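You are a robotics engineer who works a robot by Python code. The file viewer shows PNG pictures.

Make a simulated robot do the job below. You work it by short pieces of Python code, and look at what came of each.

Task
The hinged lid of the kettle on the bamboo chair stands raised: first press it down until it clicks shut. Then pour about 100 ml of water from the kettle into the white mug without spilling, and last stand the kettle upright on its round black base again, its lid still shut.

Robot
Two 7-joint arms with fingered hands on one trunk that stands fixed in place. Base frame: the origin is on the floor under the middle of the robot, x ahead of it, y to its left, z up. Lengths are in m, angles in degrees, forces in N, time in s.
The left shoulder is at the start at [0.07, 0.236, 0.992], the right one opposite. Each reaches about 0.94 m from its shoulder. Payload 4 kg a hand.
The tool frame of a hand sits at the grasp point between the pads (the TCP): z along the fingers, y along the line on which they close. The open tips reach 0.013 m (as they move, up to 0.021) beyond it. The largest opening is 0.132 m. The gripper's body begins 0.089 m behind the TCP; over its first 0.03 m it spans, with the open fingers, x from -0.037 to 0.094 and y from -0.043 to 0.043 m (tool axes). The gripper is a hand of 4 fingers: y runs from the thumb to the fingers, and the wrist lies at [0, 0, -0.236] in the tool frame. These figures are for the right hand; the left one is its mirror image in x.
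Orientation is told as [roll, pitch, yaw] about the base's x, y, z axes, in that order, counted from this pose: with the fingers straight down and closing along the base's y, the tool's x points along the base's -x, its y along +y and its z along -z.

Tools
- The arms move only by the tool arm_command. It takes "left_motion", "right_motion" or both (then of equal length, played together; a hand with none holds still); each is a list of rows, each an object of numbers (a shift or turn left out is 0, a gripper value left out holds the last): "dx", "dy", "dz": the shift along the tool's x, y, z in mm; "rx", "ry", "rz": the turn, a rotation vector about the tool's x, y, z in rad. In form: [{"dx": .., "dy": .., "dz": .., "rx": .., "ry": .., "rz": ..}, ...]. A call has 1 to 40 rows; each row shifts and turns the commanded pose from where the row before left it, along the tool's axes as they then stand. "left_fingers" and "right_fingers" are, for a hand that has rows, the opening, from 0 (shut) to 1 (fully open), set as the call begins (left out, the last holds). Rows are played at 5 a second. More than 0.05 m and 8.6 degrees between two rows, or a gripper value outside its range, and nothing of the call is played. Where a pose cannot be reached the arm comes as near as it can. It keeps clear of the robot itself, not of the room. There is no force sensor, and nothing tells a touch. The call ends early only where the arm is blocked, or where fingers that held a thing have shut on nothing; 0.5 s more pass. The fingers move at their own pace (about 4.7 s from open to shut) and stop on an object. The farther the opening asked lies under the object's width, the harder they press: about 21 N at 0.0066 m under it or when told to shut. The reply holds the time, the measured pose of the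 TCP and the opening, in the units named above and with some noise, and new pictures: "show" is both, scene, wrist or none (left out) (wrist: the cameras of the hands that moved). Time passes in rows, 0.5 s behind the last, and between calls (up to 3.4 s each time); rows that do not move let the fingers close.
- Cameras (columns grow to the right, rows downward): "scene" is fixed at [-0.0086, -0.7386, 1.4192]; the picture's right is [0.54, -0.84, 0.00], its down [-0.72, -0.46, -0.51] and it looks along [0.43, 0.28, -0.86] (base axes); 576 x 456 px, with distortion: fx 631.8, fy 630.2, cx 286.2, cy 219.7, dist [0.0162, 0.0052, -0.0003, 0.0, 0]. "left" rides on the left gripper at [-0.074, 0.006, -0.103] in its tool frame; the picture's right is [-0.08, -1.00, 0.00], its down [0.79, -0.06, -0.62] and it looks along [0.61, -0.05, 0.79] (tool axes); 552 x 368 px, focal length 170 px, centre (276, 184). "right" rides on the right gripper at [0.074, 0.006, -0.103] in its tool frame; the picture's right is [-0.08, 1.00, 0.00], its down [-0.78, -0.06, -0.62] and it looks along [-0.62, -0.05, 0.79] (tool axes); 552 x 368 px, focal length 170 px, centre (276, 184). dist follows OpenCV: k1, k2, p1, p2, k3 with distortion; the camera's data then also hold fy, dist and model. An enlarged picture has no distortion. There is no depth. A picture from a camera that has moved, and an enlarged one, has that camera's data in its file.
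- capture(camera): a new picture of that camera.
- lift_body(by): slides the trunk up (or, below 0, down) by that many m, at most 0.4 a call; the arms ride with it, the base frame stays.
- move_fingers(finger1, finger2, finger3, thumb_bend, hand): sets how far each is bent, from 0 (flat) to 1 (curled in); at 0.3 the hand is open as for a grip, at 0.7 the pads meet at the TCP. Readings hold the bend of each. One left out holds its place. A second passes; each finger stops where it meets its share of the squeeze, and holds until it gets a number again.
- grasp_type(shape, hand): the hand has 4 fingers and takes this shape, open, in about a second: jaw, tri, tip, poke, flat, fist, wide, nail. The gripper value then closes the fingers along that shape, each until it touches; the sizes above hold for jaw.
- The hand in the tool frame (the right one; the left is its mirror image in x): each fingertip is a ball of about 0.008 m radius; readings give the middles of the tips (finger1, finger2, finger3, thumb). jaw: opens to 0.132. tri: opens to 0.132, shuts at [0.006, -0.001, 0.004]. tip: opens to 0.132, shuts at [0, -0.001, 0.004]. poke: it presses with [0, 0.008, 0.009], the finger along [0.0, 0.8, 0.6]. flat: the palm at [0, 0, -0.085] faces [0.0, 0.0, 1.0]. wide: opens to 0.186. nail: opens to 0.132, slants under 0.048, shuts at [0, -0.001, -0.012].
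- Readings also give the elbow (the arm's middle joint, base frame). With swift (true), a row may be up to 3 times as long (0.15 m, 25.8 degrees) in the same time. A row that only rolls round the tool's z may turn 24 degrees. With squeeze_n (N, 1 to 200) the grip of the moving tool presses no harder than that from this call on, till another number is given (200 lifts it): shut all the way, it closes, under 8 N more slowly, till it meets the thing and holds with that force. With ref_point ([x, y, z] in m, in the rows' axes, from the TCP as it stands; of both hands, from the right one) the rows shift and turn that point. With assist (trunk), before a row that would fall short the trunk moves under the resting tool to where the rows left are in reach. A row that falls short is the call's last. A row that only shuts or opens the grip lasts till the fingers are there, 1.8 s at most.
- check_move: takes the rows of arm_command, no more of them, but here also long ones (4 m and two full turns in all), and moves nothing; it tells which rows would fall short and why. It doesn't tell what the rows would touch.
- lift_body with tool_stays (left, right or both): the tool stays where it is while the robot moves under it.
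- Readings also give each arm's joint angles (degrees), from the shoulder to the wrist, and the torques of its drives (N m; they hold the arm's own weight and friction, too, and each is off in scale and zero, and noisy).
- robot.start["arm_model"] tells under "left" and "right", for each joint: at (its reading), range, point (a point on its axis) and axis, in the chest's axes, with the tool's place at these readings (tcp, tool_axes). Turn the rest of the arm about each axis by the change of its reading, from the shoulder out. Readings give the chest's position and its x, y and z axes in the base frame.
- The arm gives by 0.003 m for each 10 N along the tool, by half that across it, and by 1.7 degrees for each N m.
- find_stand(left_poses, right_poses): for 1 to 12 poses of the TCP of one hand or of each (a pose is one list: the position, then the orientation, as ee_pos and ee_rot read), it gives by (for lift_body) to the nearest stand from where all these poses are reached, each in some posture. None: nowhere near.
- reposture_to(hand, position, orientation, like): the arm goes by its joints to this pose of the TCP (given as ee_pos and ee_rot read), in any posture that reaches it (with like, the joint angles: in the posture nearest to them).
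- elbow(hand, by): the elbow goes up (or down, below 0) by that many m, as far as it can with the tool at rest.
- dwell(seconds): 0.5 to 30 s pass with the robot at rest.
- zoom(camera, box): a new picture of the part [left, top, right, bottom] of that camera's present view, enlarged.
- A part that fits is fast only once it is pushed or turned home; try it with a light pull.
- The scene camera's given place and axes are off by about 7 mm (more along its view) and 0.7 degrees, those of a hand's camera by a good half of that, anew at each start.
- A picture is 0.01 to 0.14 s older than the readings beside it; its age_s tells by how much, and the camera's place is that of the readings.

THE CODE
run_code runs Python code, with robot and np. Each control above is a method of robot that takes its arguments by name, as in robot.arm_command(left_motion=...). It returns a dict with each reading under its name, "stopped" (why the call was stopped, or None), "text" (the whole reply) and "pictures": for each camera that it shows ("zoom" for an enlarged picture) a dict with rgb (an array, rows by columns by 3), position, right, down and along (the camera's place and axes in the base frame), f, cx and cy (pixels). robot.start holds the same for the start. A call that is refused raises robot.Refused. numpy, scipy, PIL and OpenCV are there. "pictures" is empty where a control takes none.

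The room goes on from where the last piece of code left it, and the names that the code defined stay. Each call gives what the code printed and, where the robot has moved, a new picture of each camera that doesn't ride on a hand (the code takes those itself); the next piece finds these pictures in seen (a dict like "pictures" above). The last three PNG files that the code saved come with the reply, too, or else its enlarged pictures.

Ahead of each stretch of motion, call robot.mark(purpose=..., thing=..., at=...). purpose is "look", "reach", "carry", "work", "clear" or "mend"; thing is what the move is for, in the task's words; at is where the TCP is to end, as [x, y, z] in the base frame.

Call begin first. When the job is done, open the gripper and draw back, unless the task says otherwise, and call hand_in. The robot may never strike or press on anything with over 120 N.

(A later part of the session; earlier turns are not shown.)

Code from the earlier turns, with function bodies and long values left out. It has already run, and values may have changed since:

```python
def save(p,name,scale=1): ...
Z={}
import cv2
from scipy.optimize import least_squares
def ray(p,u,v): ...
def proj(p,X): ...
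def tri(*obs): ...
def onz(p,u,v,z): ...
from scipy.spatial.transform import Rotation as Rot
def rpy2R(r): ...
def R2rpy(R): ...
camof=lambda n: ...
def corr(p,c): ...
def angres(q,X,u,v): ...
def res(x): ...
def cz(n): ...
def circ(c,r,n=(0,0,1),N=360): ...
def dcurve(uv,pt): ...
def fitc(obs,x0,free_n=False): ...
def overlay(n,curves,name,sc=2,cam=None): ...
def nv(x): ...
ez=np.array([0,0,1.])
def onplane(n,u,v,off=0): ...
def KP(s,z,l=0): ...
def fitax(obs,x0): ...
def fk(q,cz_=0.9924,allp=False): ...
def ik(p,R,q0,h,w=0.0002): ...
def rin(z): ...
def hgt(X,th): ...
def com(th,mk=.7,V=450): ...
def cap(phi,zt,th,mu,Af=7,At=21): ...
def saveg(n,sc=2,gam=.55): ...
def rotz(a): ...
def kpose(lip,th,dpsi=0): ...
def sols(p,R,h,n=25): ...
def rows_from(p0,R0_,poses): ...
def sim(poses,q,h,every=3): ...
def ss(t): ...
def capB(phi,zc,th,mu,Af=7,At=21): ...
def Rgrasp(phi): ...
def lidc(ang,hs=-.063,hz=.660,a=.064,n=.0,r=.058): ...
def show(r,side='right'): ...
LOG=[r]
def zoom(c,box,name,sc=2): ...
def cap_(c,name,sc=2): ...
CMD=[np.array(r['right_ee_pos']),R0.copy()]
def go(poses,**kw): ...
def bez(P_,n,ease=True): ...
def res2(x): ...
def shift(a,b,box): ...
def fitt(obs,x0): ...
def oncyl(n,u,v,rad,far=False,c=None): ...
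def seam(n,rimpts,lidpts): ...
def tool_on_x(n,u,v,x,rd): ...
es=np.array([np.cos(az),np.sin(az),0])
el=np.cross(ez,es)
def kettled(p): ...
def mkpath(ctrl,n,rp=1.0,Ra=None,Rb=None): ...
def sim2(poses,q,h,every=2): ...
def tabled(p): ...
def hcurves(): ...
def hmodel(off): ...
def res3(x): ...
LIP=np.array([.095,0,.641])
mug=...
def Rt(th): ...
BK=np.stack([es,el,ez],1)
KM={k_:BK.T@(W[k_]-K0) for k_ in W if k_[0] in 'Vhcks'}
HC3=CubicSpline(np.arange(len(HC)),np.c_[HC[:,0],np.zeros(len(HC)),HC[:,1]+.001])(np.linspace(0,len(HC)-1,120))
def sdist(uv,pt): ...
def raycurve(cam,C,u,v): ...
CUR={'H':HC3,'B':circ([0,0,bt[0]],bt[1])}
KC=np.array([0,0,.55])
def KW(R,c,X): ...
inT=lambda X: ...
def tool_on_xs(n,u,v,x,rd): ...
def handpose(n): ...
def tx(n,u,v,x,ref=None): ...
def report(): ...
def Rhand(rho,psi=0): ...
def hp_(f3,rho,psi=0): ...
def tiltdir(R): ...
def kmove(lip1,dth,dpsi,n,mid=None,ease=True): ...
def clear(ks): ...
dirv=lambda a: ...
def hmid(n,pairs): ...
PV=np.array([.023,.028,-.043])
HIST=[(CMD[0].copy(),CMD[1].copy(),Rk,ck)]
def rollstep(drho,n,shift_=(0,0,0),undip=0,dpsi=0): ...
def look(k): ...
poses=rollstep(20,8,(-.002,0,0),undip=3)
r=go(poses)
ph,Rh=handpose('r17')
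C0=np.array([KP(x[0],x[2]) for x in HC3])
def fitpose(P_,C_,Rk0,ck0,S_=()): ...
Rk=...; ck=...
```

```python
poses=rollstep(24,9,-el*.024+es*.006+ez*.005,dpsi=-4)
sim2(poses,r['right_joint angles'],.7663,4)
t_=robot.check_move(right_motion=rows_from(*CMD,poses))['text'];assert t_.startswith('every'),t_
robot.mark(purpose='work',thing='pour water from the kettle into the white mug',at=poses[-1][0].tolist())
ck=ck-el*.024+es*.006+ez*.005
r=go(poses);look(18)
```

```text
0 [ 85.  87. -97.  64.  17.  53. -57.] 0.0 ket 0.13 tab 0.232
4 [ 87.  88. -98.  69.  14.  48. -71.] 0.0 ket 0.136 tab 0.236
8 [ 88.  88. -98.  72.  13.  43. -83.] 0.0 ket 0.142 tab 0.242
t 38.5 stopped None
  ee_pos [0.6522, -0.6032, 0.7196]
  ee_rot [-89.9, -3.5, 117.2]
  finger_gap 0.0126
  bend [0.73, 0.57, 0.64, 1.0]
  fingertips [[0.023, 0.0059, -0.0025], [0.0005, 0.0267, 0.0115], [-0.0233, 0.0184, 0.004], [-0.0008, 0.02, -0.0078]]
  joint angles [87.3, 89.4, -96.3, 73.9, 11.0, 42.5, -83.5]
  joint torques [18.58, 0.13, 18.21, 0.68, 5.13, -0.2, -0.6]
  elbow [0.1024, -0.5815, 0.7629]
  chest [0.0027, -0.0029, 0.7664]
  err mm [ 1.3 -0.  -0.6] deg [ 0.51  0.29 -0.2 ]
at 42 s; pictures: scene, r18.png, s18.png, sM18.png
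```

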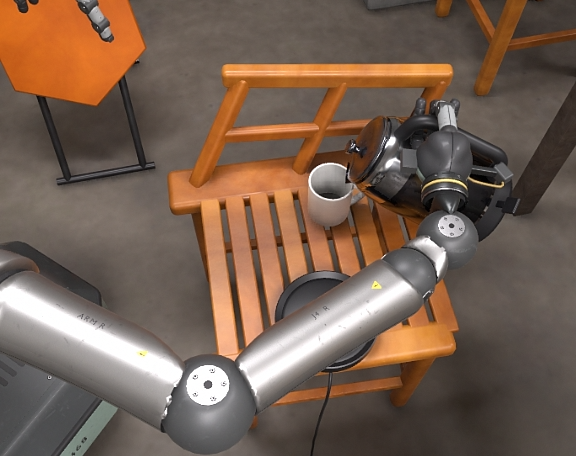

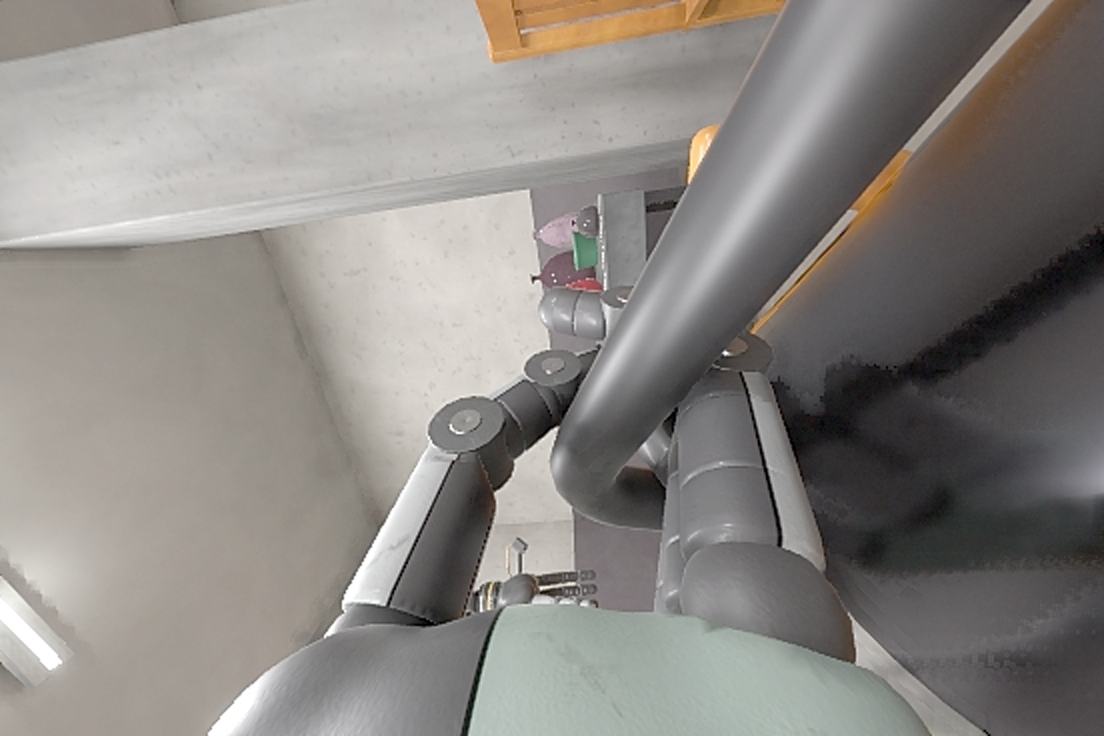

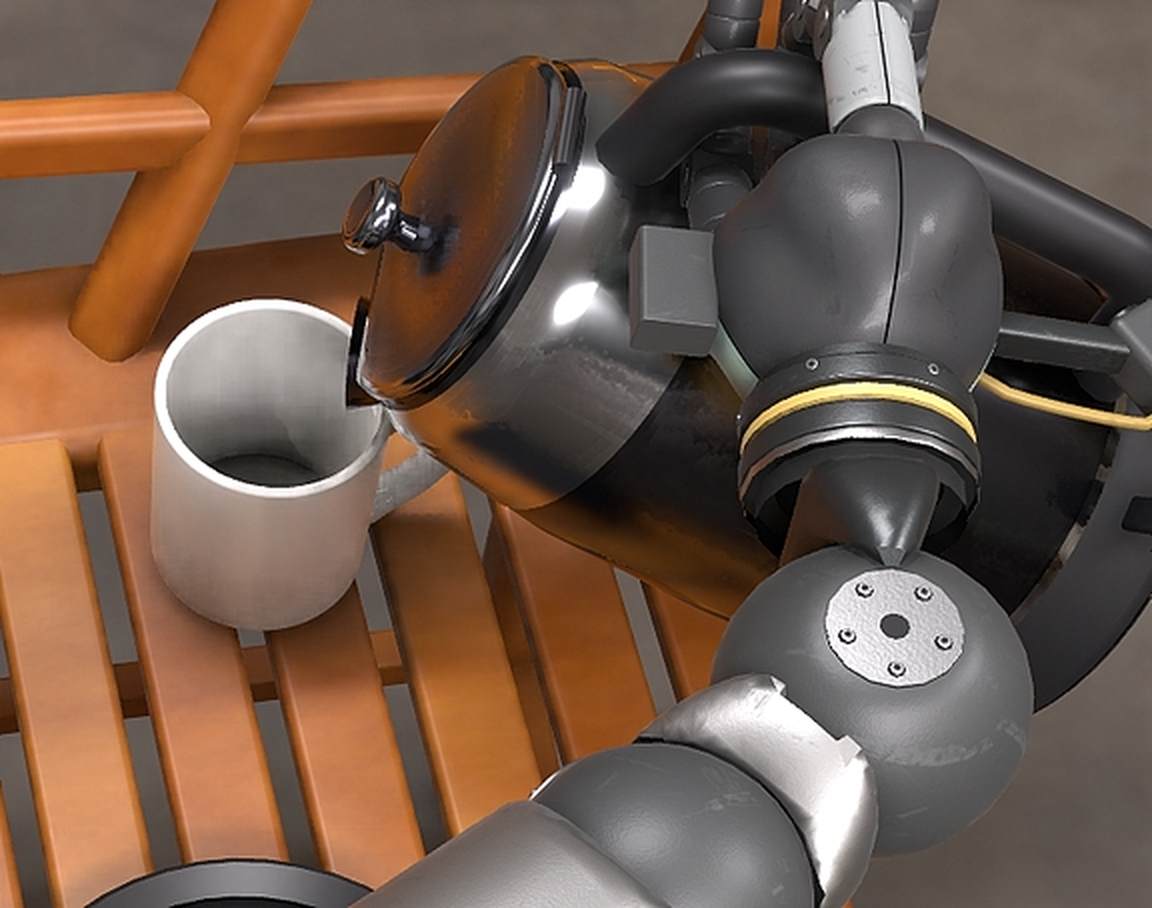

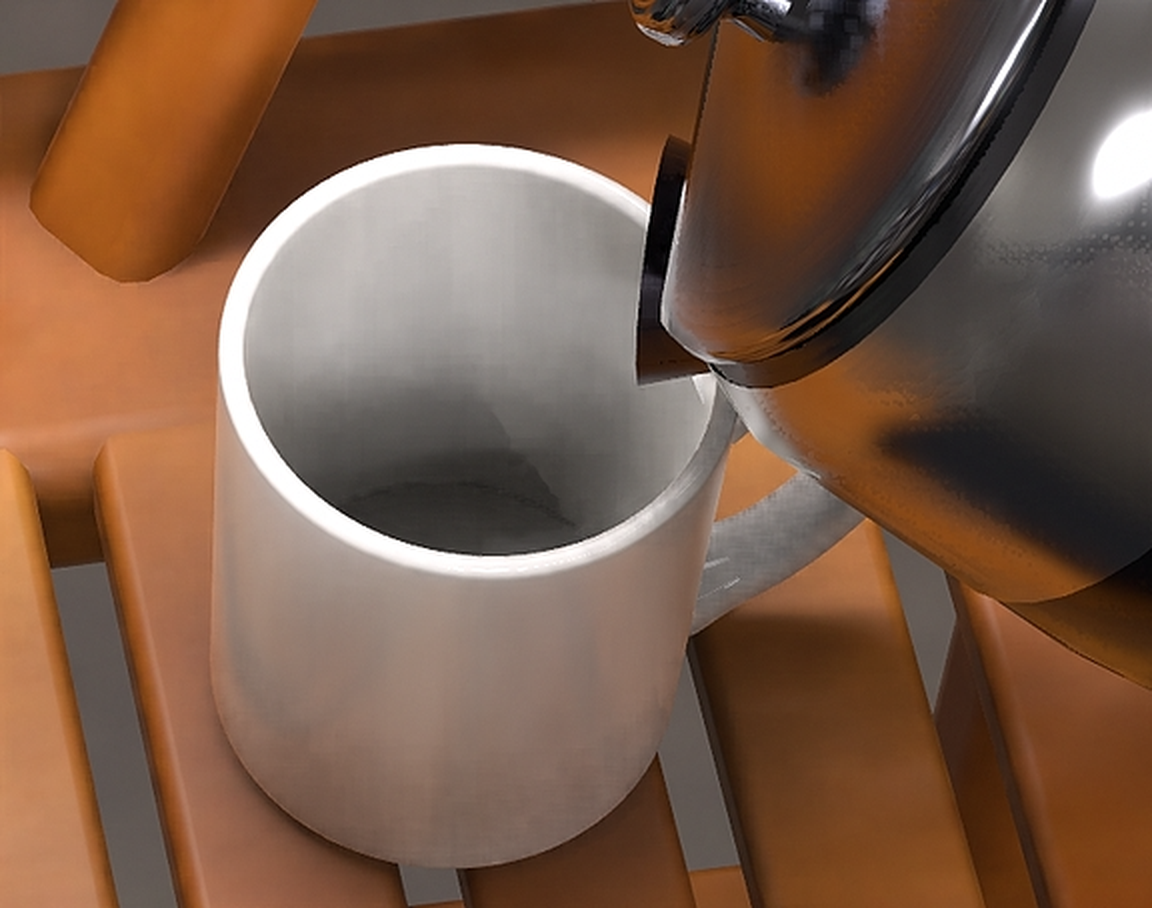

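```python
ph,Rh=handpose('r18')
Rk,ck=fitpose([('h2','s18',577,89),('h1','s18',563,172),('c1','s18',358,376),('kn2','s18',372,215),('sp','s18',357,352)],
 [('B','s18',[(1072,540),(1110,450),(1020,615)])],Rk,ck,[('r18',[(760,50),(985,55),(683,200),(850,210),(615,328),(740,335),(566,420),(660,425),(551,470),(580,512),(640,529)]),('s18',[(760,47),(700,56),(760,126),(630,107),(1050,174),(1050,264)])])
def post():
    report();HIST.append((CMD[0].copy(),CMD[1].copy(),Rk,ck));clear([(Rk,ck)])
    d=KW(Rk,ck,LIP)-mug[:3];print('lip-mug s,l,z',(BK.T@d).round(4))
post()
```

```text
res [-0.2  1.9  0.3  0.8  0.1  0.6  0.8  0.6  0.7  2.1  1.1  1.8  1.6  0.
  1.  -0.8 -0.  -0.5 -1.7  1.9 -2.4  2.  -2.5  1.7 -3.1  1.5  0.6  1.6
  2.6  3.2  0.8 -4.5 -1.4  3.8 -4. ]
centre [ 0.6211 -0.6273  0.5691] yaw,tilt,roll [108.6  61.4  -2.3]
bar in tool [[-0.028   0.0141 -0.0362]
 [-0.0122  0.0114 -0.0381]
 [ 0.0057  0.017  -0.0399]
 [ 0.0274  0.026  -0.0422]
 [ 0.0696  0.0427 -0.0465]
 [ 0.1017  0.0579 -0.0498]]
cam in kettle [-0.161  0.059  0.547] switch [-0.1    0.073  0.458] [-0.112  0.053  0.461]
lowest [ 0.647 -0.691  0.449] lip [ 0.5778 -0.5097  0.5292] axis tilt 61.4 dir 111.2
PIPs in kettle [array([-0.075,  0.011,  0.625]), array([-0.09 ,  0.008,  0.607]), array([-0.11 ,  0.004,  0.591]), array([-0.155,  0.003,  0.638])]
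clear mug,seat [(0.022, 0.03)]
lip-mug s,l,z [-0.0244  0.0003  0.0152]
at 42 s; pictures: none, as the robot has not moved
```

```python
def rollstep(drho,n,shift_=(0,0,0),dpsi=0,lead=1.):
    pv=CMD[0]+CMD[1]@PV;out=[]
    for t in np.linspace(0,1,n+1)[1:]:
        e=.2*t+.8*ss(t)
        R=rotz(dpsi*e)@CMD[1]@Rot.from_rotvec([0,0,-np.radians(drho*e**lead)]).as_matrix()
        out.append((pv+np.array(shift_)*e-R@PV,R))
    return out
def dostep(drho,n,sft,k,**kw):
    global ck,r
    poses=rollstep(drho,n,sft,**kw)
    t_=robot.check_move(right_motion=rows_from(*CMD,poses))['text'];assert t_.startswith('every'),t_
    robot.mark(purpose='work',thing='pour water from the kettle into the white mug',at=poses[-1][0].tolist())
    ck=ck+sft;r=go(poses);look(k)
def look(k):
    zoom('scene',[295,150,385,230],'sM%d'%k);cap_('right','r%d'%k);saveg('r%d'%k);zoom('scene',[290,85,530,275],'s%d'%k)
dostep(7,9,es*.028+ez*.018-el*.002,19,lead=1.6)
```

```text
t 44.0 stopped None
  ee_pos [0.6434, -0.5723, 0.7337]
  ee_rot [-89.8, 3.8, 117.5]
  finger_gap 0.0119
  bend [0.72, 0.57, 0.65, 1.0]
  fingertips [[0.0234, 0.0072, -0.0033], [0.0005, 0.0267, 0.0115], [-0.0236, 0.0173, 0.0051], [0.0, 0.0211, -0.0088]]
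  joint angles [88.6, 92.8, -93.7, 82.6, 5.4, 37.7, -93.3]
  joint torques [18.6, -0.23, 19.27, 0.81, 5.33, 0.15, -0.76]
  elbow [0.082, -0.5825, 0.7665]
  chest [0.0027, -0.0029, 0.7665]
  err mm [ 1.6  0.8 -1.7] deg [0.2  0.24 0.08]
at 46 s; pictures: scene, sM19.png, r19.png, s19.png
```

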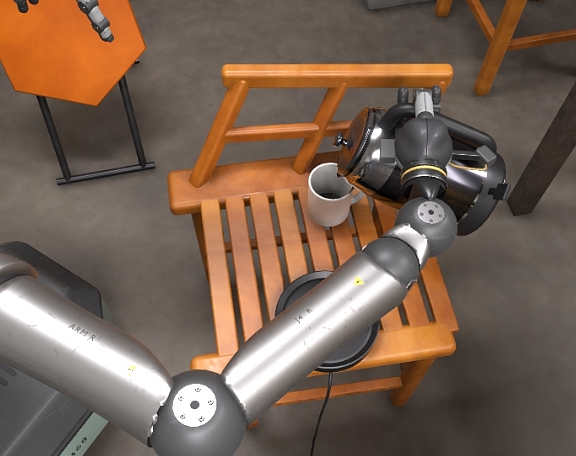

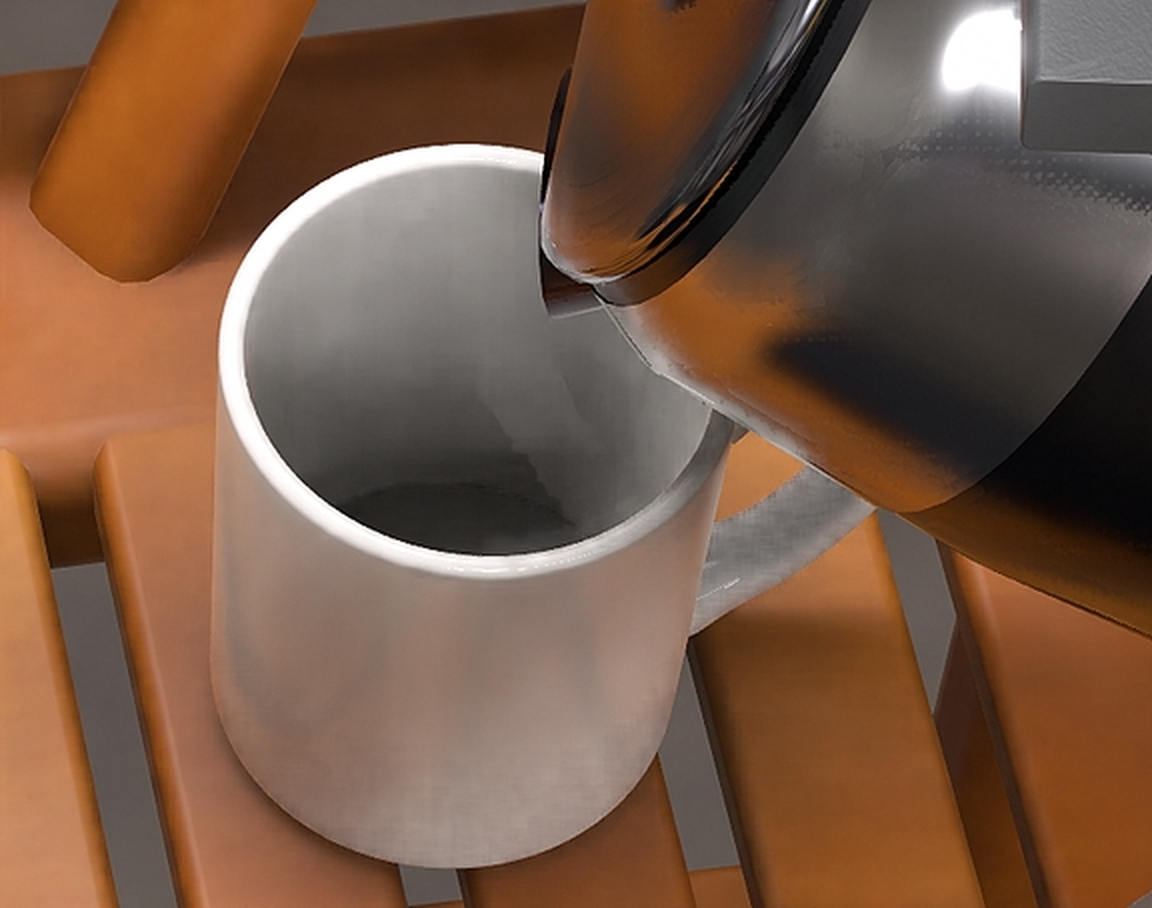

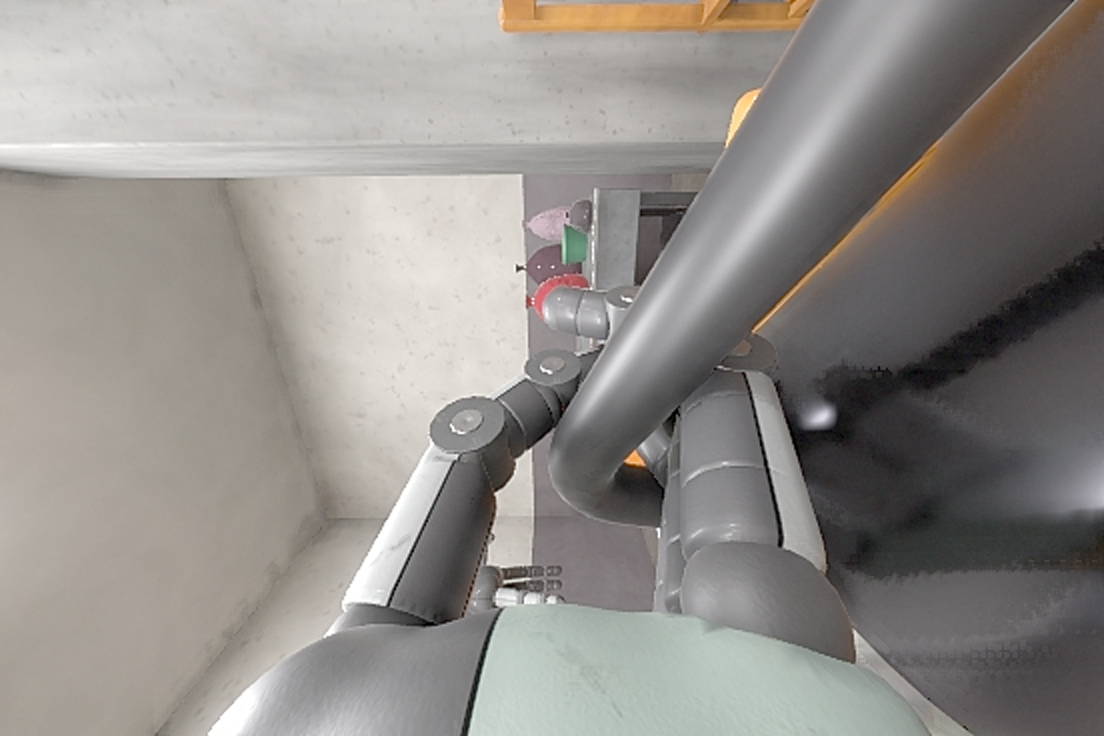

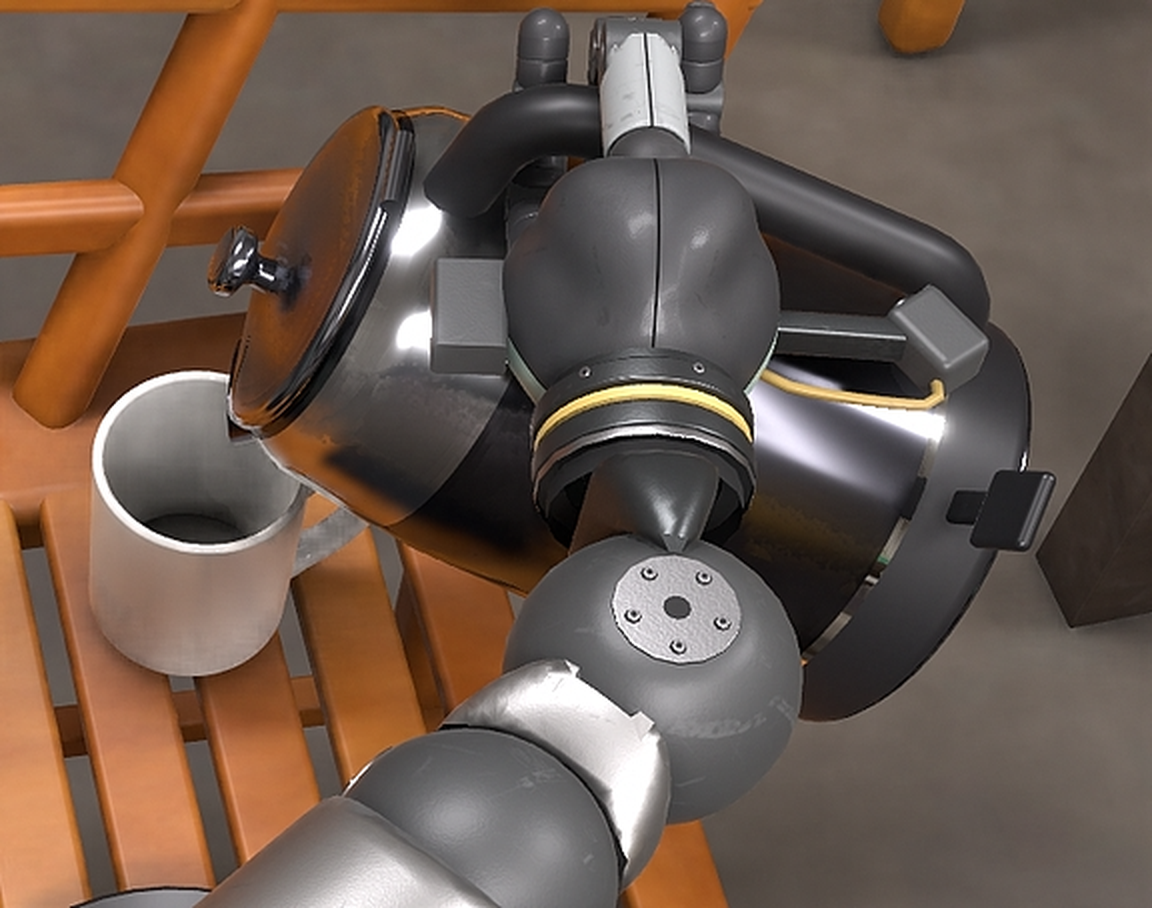

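```python
ph,Rh=handpose('r19')
Rk,ck=fitpose([('h2','s19',403,130),('h1','s19',390,207),('kn2','s19',233,261),('sw','s19',1027,550),('sw2','s19',1054,474)],
 [('B','s19',[(890,545),(928,460),(825,640)]),('S','sM19',[(549,313),(540,220),(568,70)])],Rk,ck,[('r19',[(785,50),(1020,50),(697,195),(870,210),(620,325),(745,335),(565,420),(660,425),(550,470),(580,510),(635,526)]),('s19',[(560,84),(560,155),(460,137),(850,194),(850,268)])])
post()
```

```text
res [-1.4  2.9 -0.3 -0.6  1.3 -0.1  2.   2.2  2.2  1.   2.9  0.7  2.4  4.4
  1.8 -1.7 -0.8  0.3 -0.3  1.3  0.1 -2.2  3.1 -2.   3.3 -2.2  1.9 -3.2
  1.8  1.2  1.4  2.2  3.4 -5.7 -2.   0.1 -3.2]
centre [ 0.6207 -0.6084  0.5861] yaw,tilt,roll [107.1  65.8  -5.3]
bar in tool [[-0.0267  0.0134 -0.0357]
 [-0.0109  0.0115 -0.0374]
 [ 0.0068  0.0179 -0.039 ]
 [ 0.0281  0.0279 -0.0408]
 [ 0.0695  0.0466 -0.0444]
 [ 0.1009  0.0633 -0.0471]]
cam in kettle [-0.165  0.061  0.552] switch [-0.1    0.073  0.458] [-0.112  0.053  0.461]
lowest [ 0.65  -0.68   0.471] lip [ 0.577  -0.4946  0.5367] axis tilt 65.9 dir 112.8
PIPs in kettle [array([-0.074,  0.012,  0.624]), array([-0.09 ,  0.01 ,  0.607]), array([-0.112,  0.006,  0.592]), array([-0.155,  0.003,  0.642])]
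clear mug,seat [(0.035, 0.052)]
lip-mug s,l,z [-0.0099 -0.0041  0.0227]
at 46 s; pictures: none, as the robot has not moved
```

```python
TILT=66.;GAIN=.75
def comp(drho):
    global TILT
    f=lambda th:es*(.205*np.cos(np.radians(th))+.05*np.sin(np.radians(th)))+ez*(-.205*np.sin(np.radians(th))+.05*np.cos(np.radians(th)))
    d=f(TILT)-f(TILT+GAIN*drho);TILT+=GAIN*drho;return d
dostep(2.6,5,comp(2.6),20)
```

```text
t 47.8 stopped None
  ee_pos [0.6402, -0.5665, 0.7383]
  ee_rot [-89.8, 6.2, 117.7]
  finger_gap 0.0118
  bend [0.72, 0.57, 0.65, 1.0]
  fingertips [[0.0235, 0.0081, -0.0024], [0.0005, 0.0267, 0.0115], [-0.0232, 0.0157, 0.0042], [0.0, 0.0211, -0.0088]]
  joint angles [88.6, 93.5, -93.2, 84.3, 4.9, 36.7, -95.9]
  joint torques [18.12, -0.23, 18.92, 1.04, 5.51, -0.04, -0.77]
  elbow [0.0789, -0.5839, 0.7622]
  chest [0.0026, -0.0028, 0.7665]
  err mm [ 0.9  0.2 -0.2] deg [0.37 0.33 0.28]
at 49 s; pictures: scene, sM20.png, r20.png, s20.png
```

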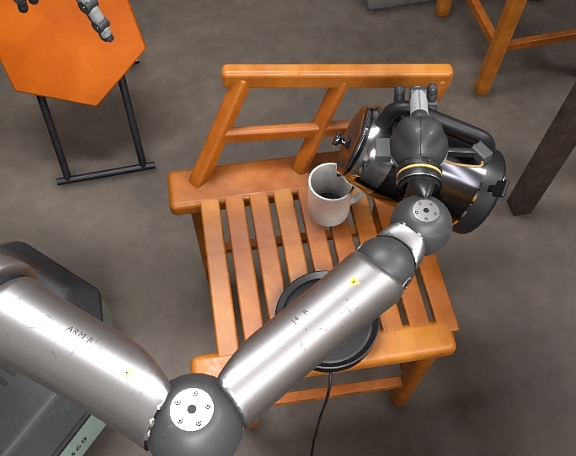

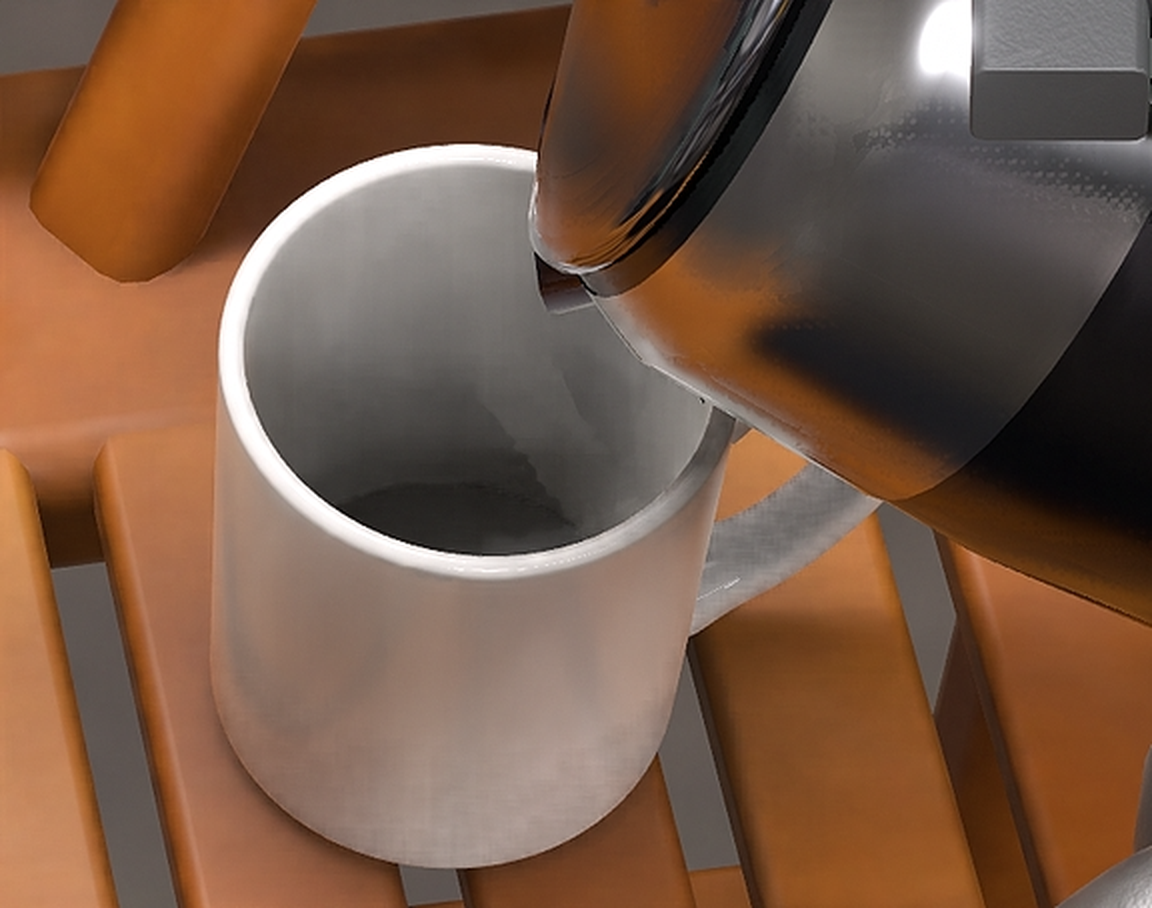

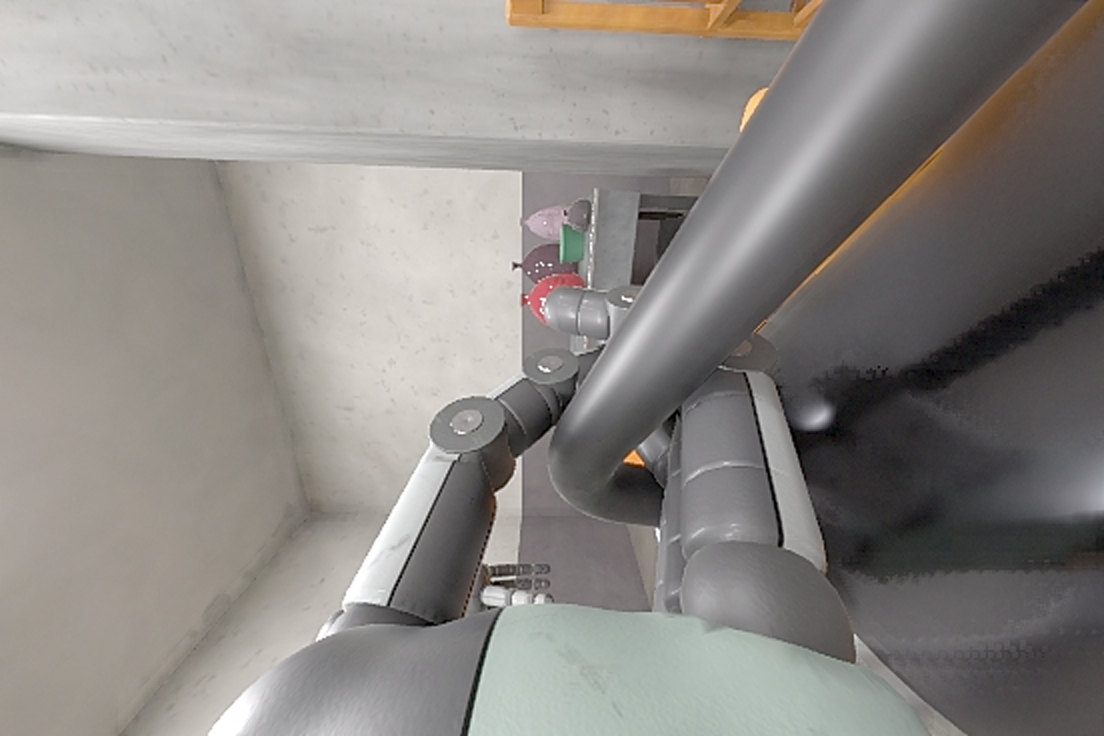

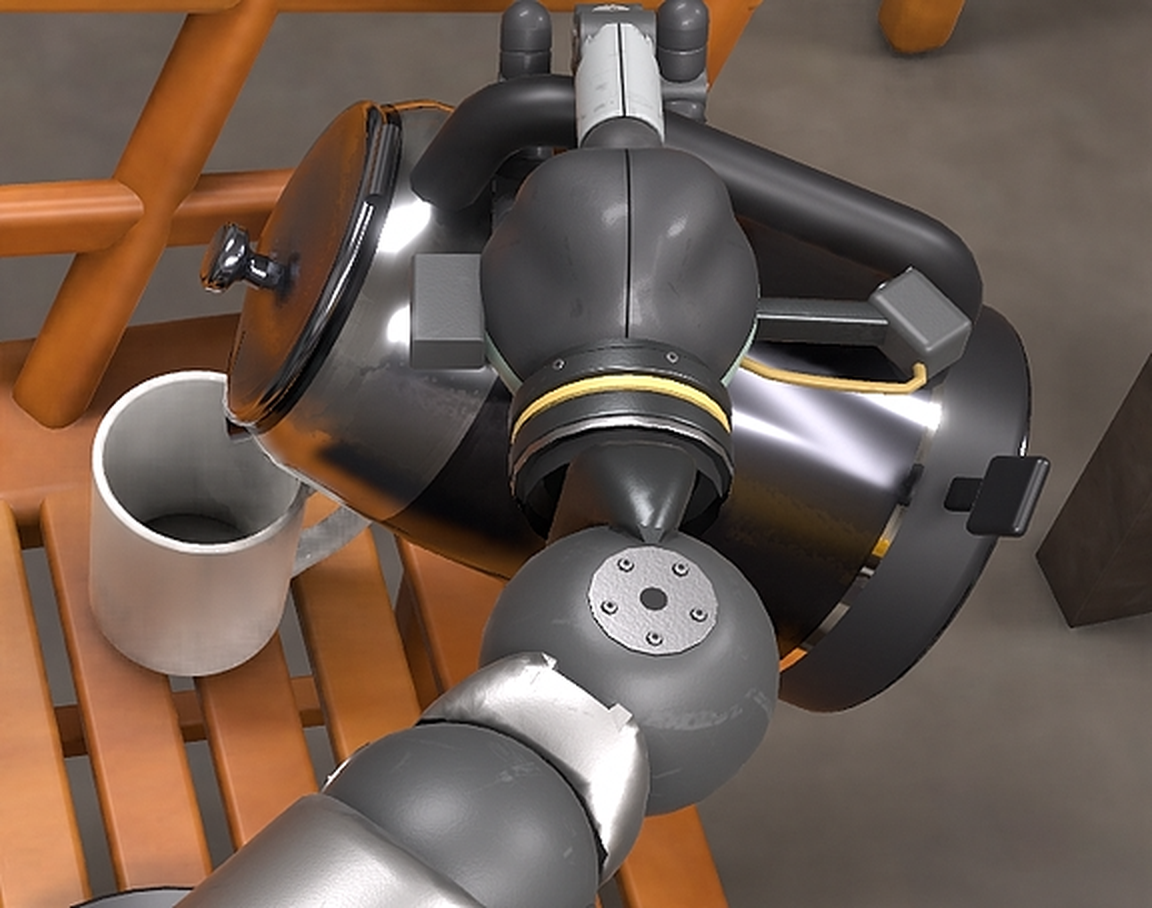

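```python
yy,xx=np.mgrid[:454,:576]*2.
MASK=(((xx-480)/222)**2+((yy-360)/185)**2<1)&(yy>335)&(xx<590+(yy-335))
def gray(n): return cv2.GaussianBlur(np.asarray(Z[n]['rgb']).astype(float).mean(2),(0,0),1.5)
def change(a,b):
    A,B=gray(a)[MASK],gray(b)[MASK];k_=np.median(B/A);d=np.abs(B/k_-A);return float(np.percentile(d,99.3)),float(d.max())
print(change('sM19','sM20'))
def quiet(poses):
    rr=robot.arm_command(right_motion=rows_from(*CMD,poses));CMD[0],CMD[1]=poses[-1];LOG.append(rr)
    print('t',rr['time'],rr['stopped'],rr['right_ee_pos'],rr['right_ee_rot'],rr['right_bend'],rr['right_joint torques']);return rr
k=20
for i in range(3):
    poses=rollstep(2.6,5,comp(2.6));robot.mark(purpose='work',thing='pour water from the kettle into the white mug',at=poses[-1][0].tolist())
    r=quiet(poses);k+=1;zoom('scene',[295,150,385,230],'sM%d'%k);c=change('sM%d'%(k-1),'sM%d'%k);print(k,TILT,c)
    if c[0]>7 or r['stopped']: break
cap_('right','r%d'%k);saveg('r%d'%k);zoom('scene',[290,75,530,265],'s%d'%k)
```

```text
(4.635534614050771, 5.535456970730934)
t 50.3 None [0.6384, -0.56, 0.7401] [-90.0, 9.0, 117.5] [0.72, 0.57, 0.66, 1.0] [18.11, -0.06, 19.64, 0.66, 5.44, 0.15, -0.87]
21 69.9 (3.4304541898300043, 4.815636968799055)
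t 52.4 None [0.6358, -0.5515, 0.7434] [-89.7, 11.7, 117.6] [0.72, 0.57, 0.66, 1.0] [18.05, -0.26, 19.49, 1.04, 5.42, 0.14, -0.95]
22 71.85000000000001 (5.046954629237324, 6.181463342841752)
t 54.6 None [0.6334, -0.5459, 0.7457] [-89.9, 14.1, 117.6] [0.72, 0.57, 0.67, 1.0] [17.9, 0.24, 19.93, 0.87, 5.53, 0.1, -0.98]
23 73.80000000000001 (34.911442618742164, 61.476550083741536)
at 58 s; pictures: scene, sM23.png, r23.png, s23.png
```

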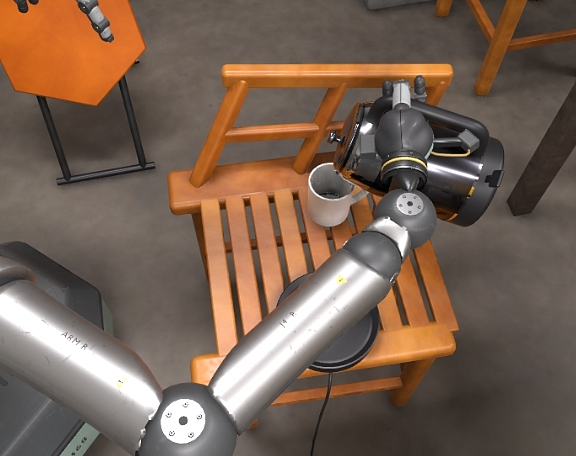

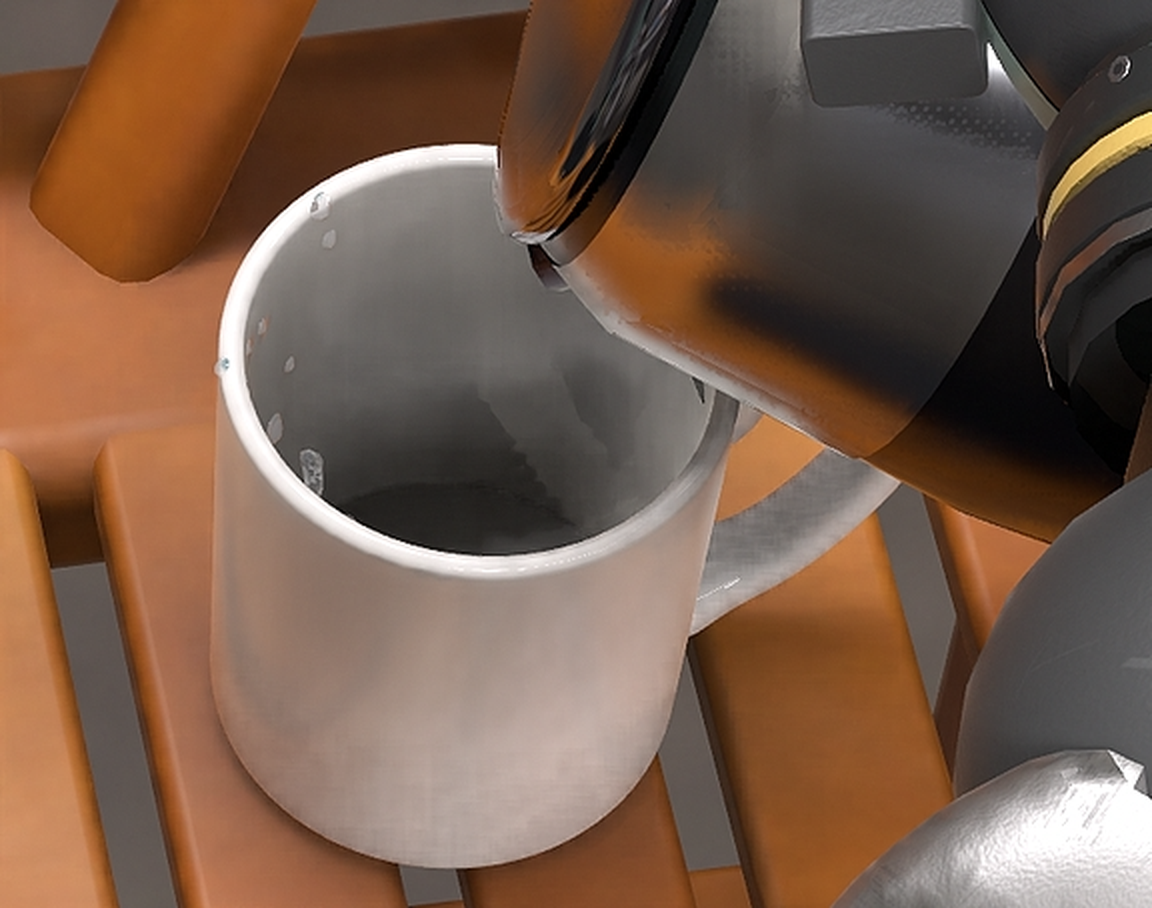

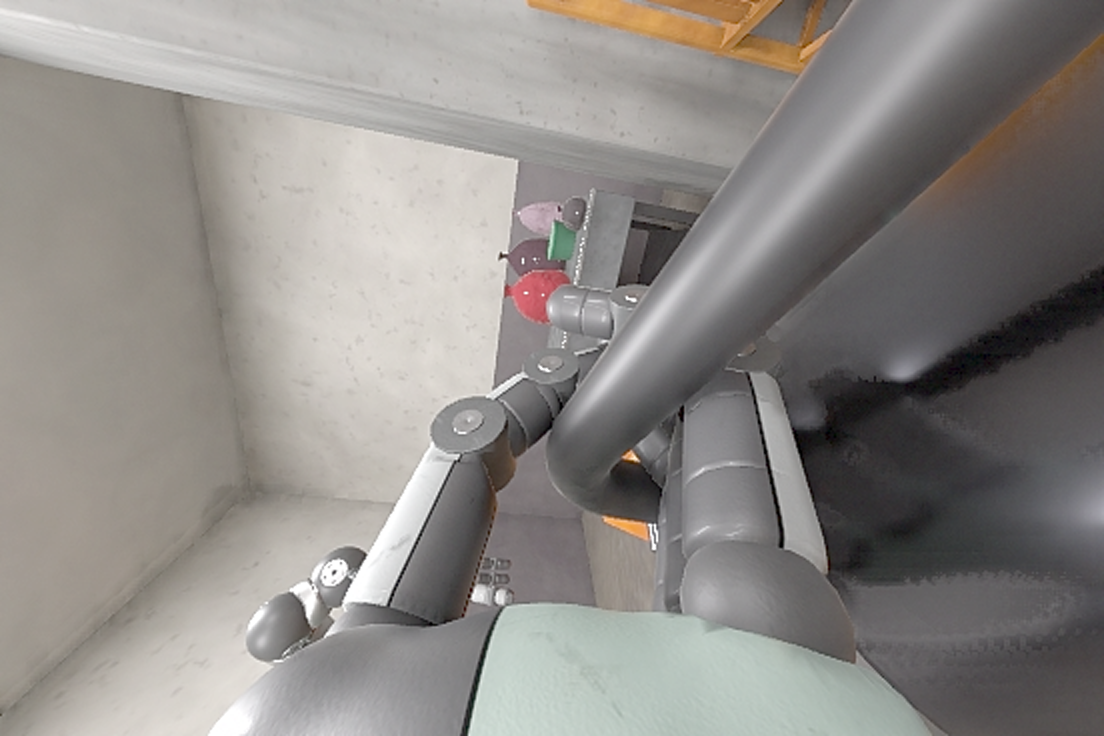

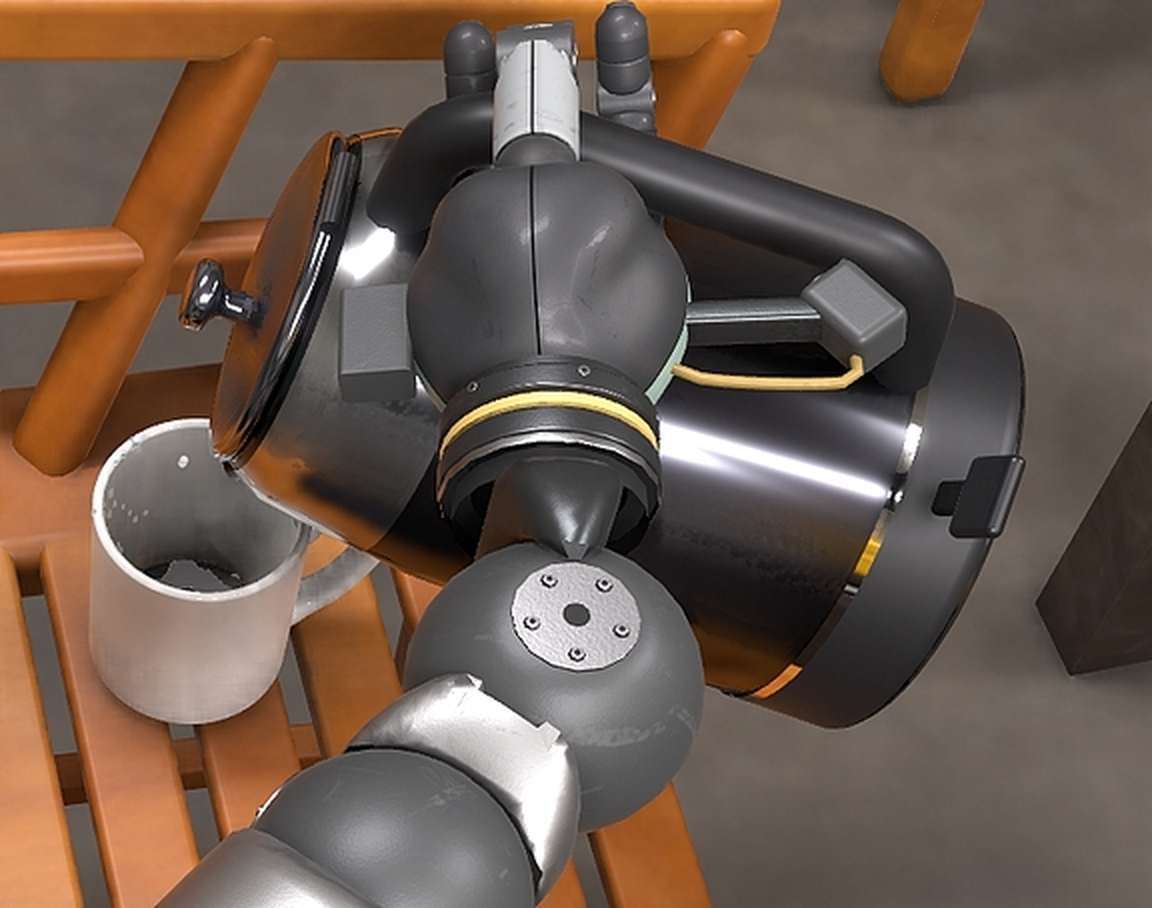

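```python
zoom('scene',[295,150,385,230],'sM23b');zoom('scene',[260,130,420,270],'sW23');zoom('left',[462,20,552,110],'lM23')
ph,Rh=handpose('r23')
Rk,ck=fitpose([('h2','s23',346,155),('h1','s23',329,230),('kn2','s23',202,295),('sw','s23',1000,538),('sw2','s23',1025,459)],
 [('B','s23',[(870,555),(910,450),(780,682)])],Rt(8)@Rk,ck+[0,0,.015],[('r23',[(815,50),(1080,50),(715,195),(885,220),(625,325),(755,335),(562,420),(660,425),(546,465),(580,506),(635,520)]),('s23',[(750,159),(750,236),(450,98)])])
post()
```

```text
res [-0.8  2.8  0.3 -0.7  1.6 -0.1  2.5  2.8  2.7  1.   2.3  0.8  2.6  4.
  2.2 -1.9 -1.7  2.2 -2.4  5.2 -2.5  3.8 -2.5  2.3 -3.2  2.4  2.2  1.2
  1.8  5.8 -7.2  4.7]
centre [ 0.6229 -0.5999  0.5993] yaw,tilt,roll [100.   73.  -11.6]
bar in tool [[-0.0256  0.0124 -0.034 ]
 [-0.0097  0.0112 -0.0359]
 [ 0.0076  0.0184 -0.0378]
 [ 0.0284  0.0295 -0.04  ]
 [ 0.0688  0.0501 -0.0443]
 [ 0.0993  0.0683 -0.0474]]
cam in kettle [-0.168  0.061  0.554] switch [-0.1    0.073  0.458] [-0.112  0.053  0.461]
lowest [ 0.657 -0.685  0.496] lip [ 0.5852 -0.4919  0.5345] axis tilt 73.4 dir 112.2
PIPs in kettle [array([-0.074,  0.014,  0.623]), array([-0.091,  0.011,  0.607]), array([-0.113,  0.007,  0.593]), array([-0.153,  0.005,  0.644])]
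clear mug,seat [(0.029, 0.077)]
lip-mug s,l,z [-0.0101 -0.0127  0.0205]
at 64 s; pictures: sM23b.png, sW23.png, lM23.png
```

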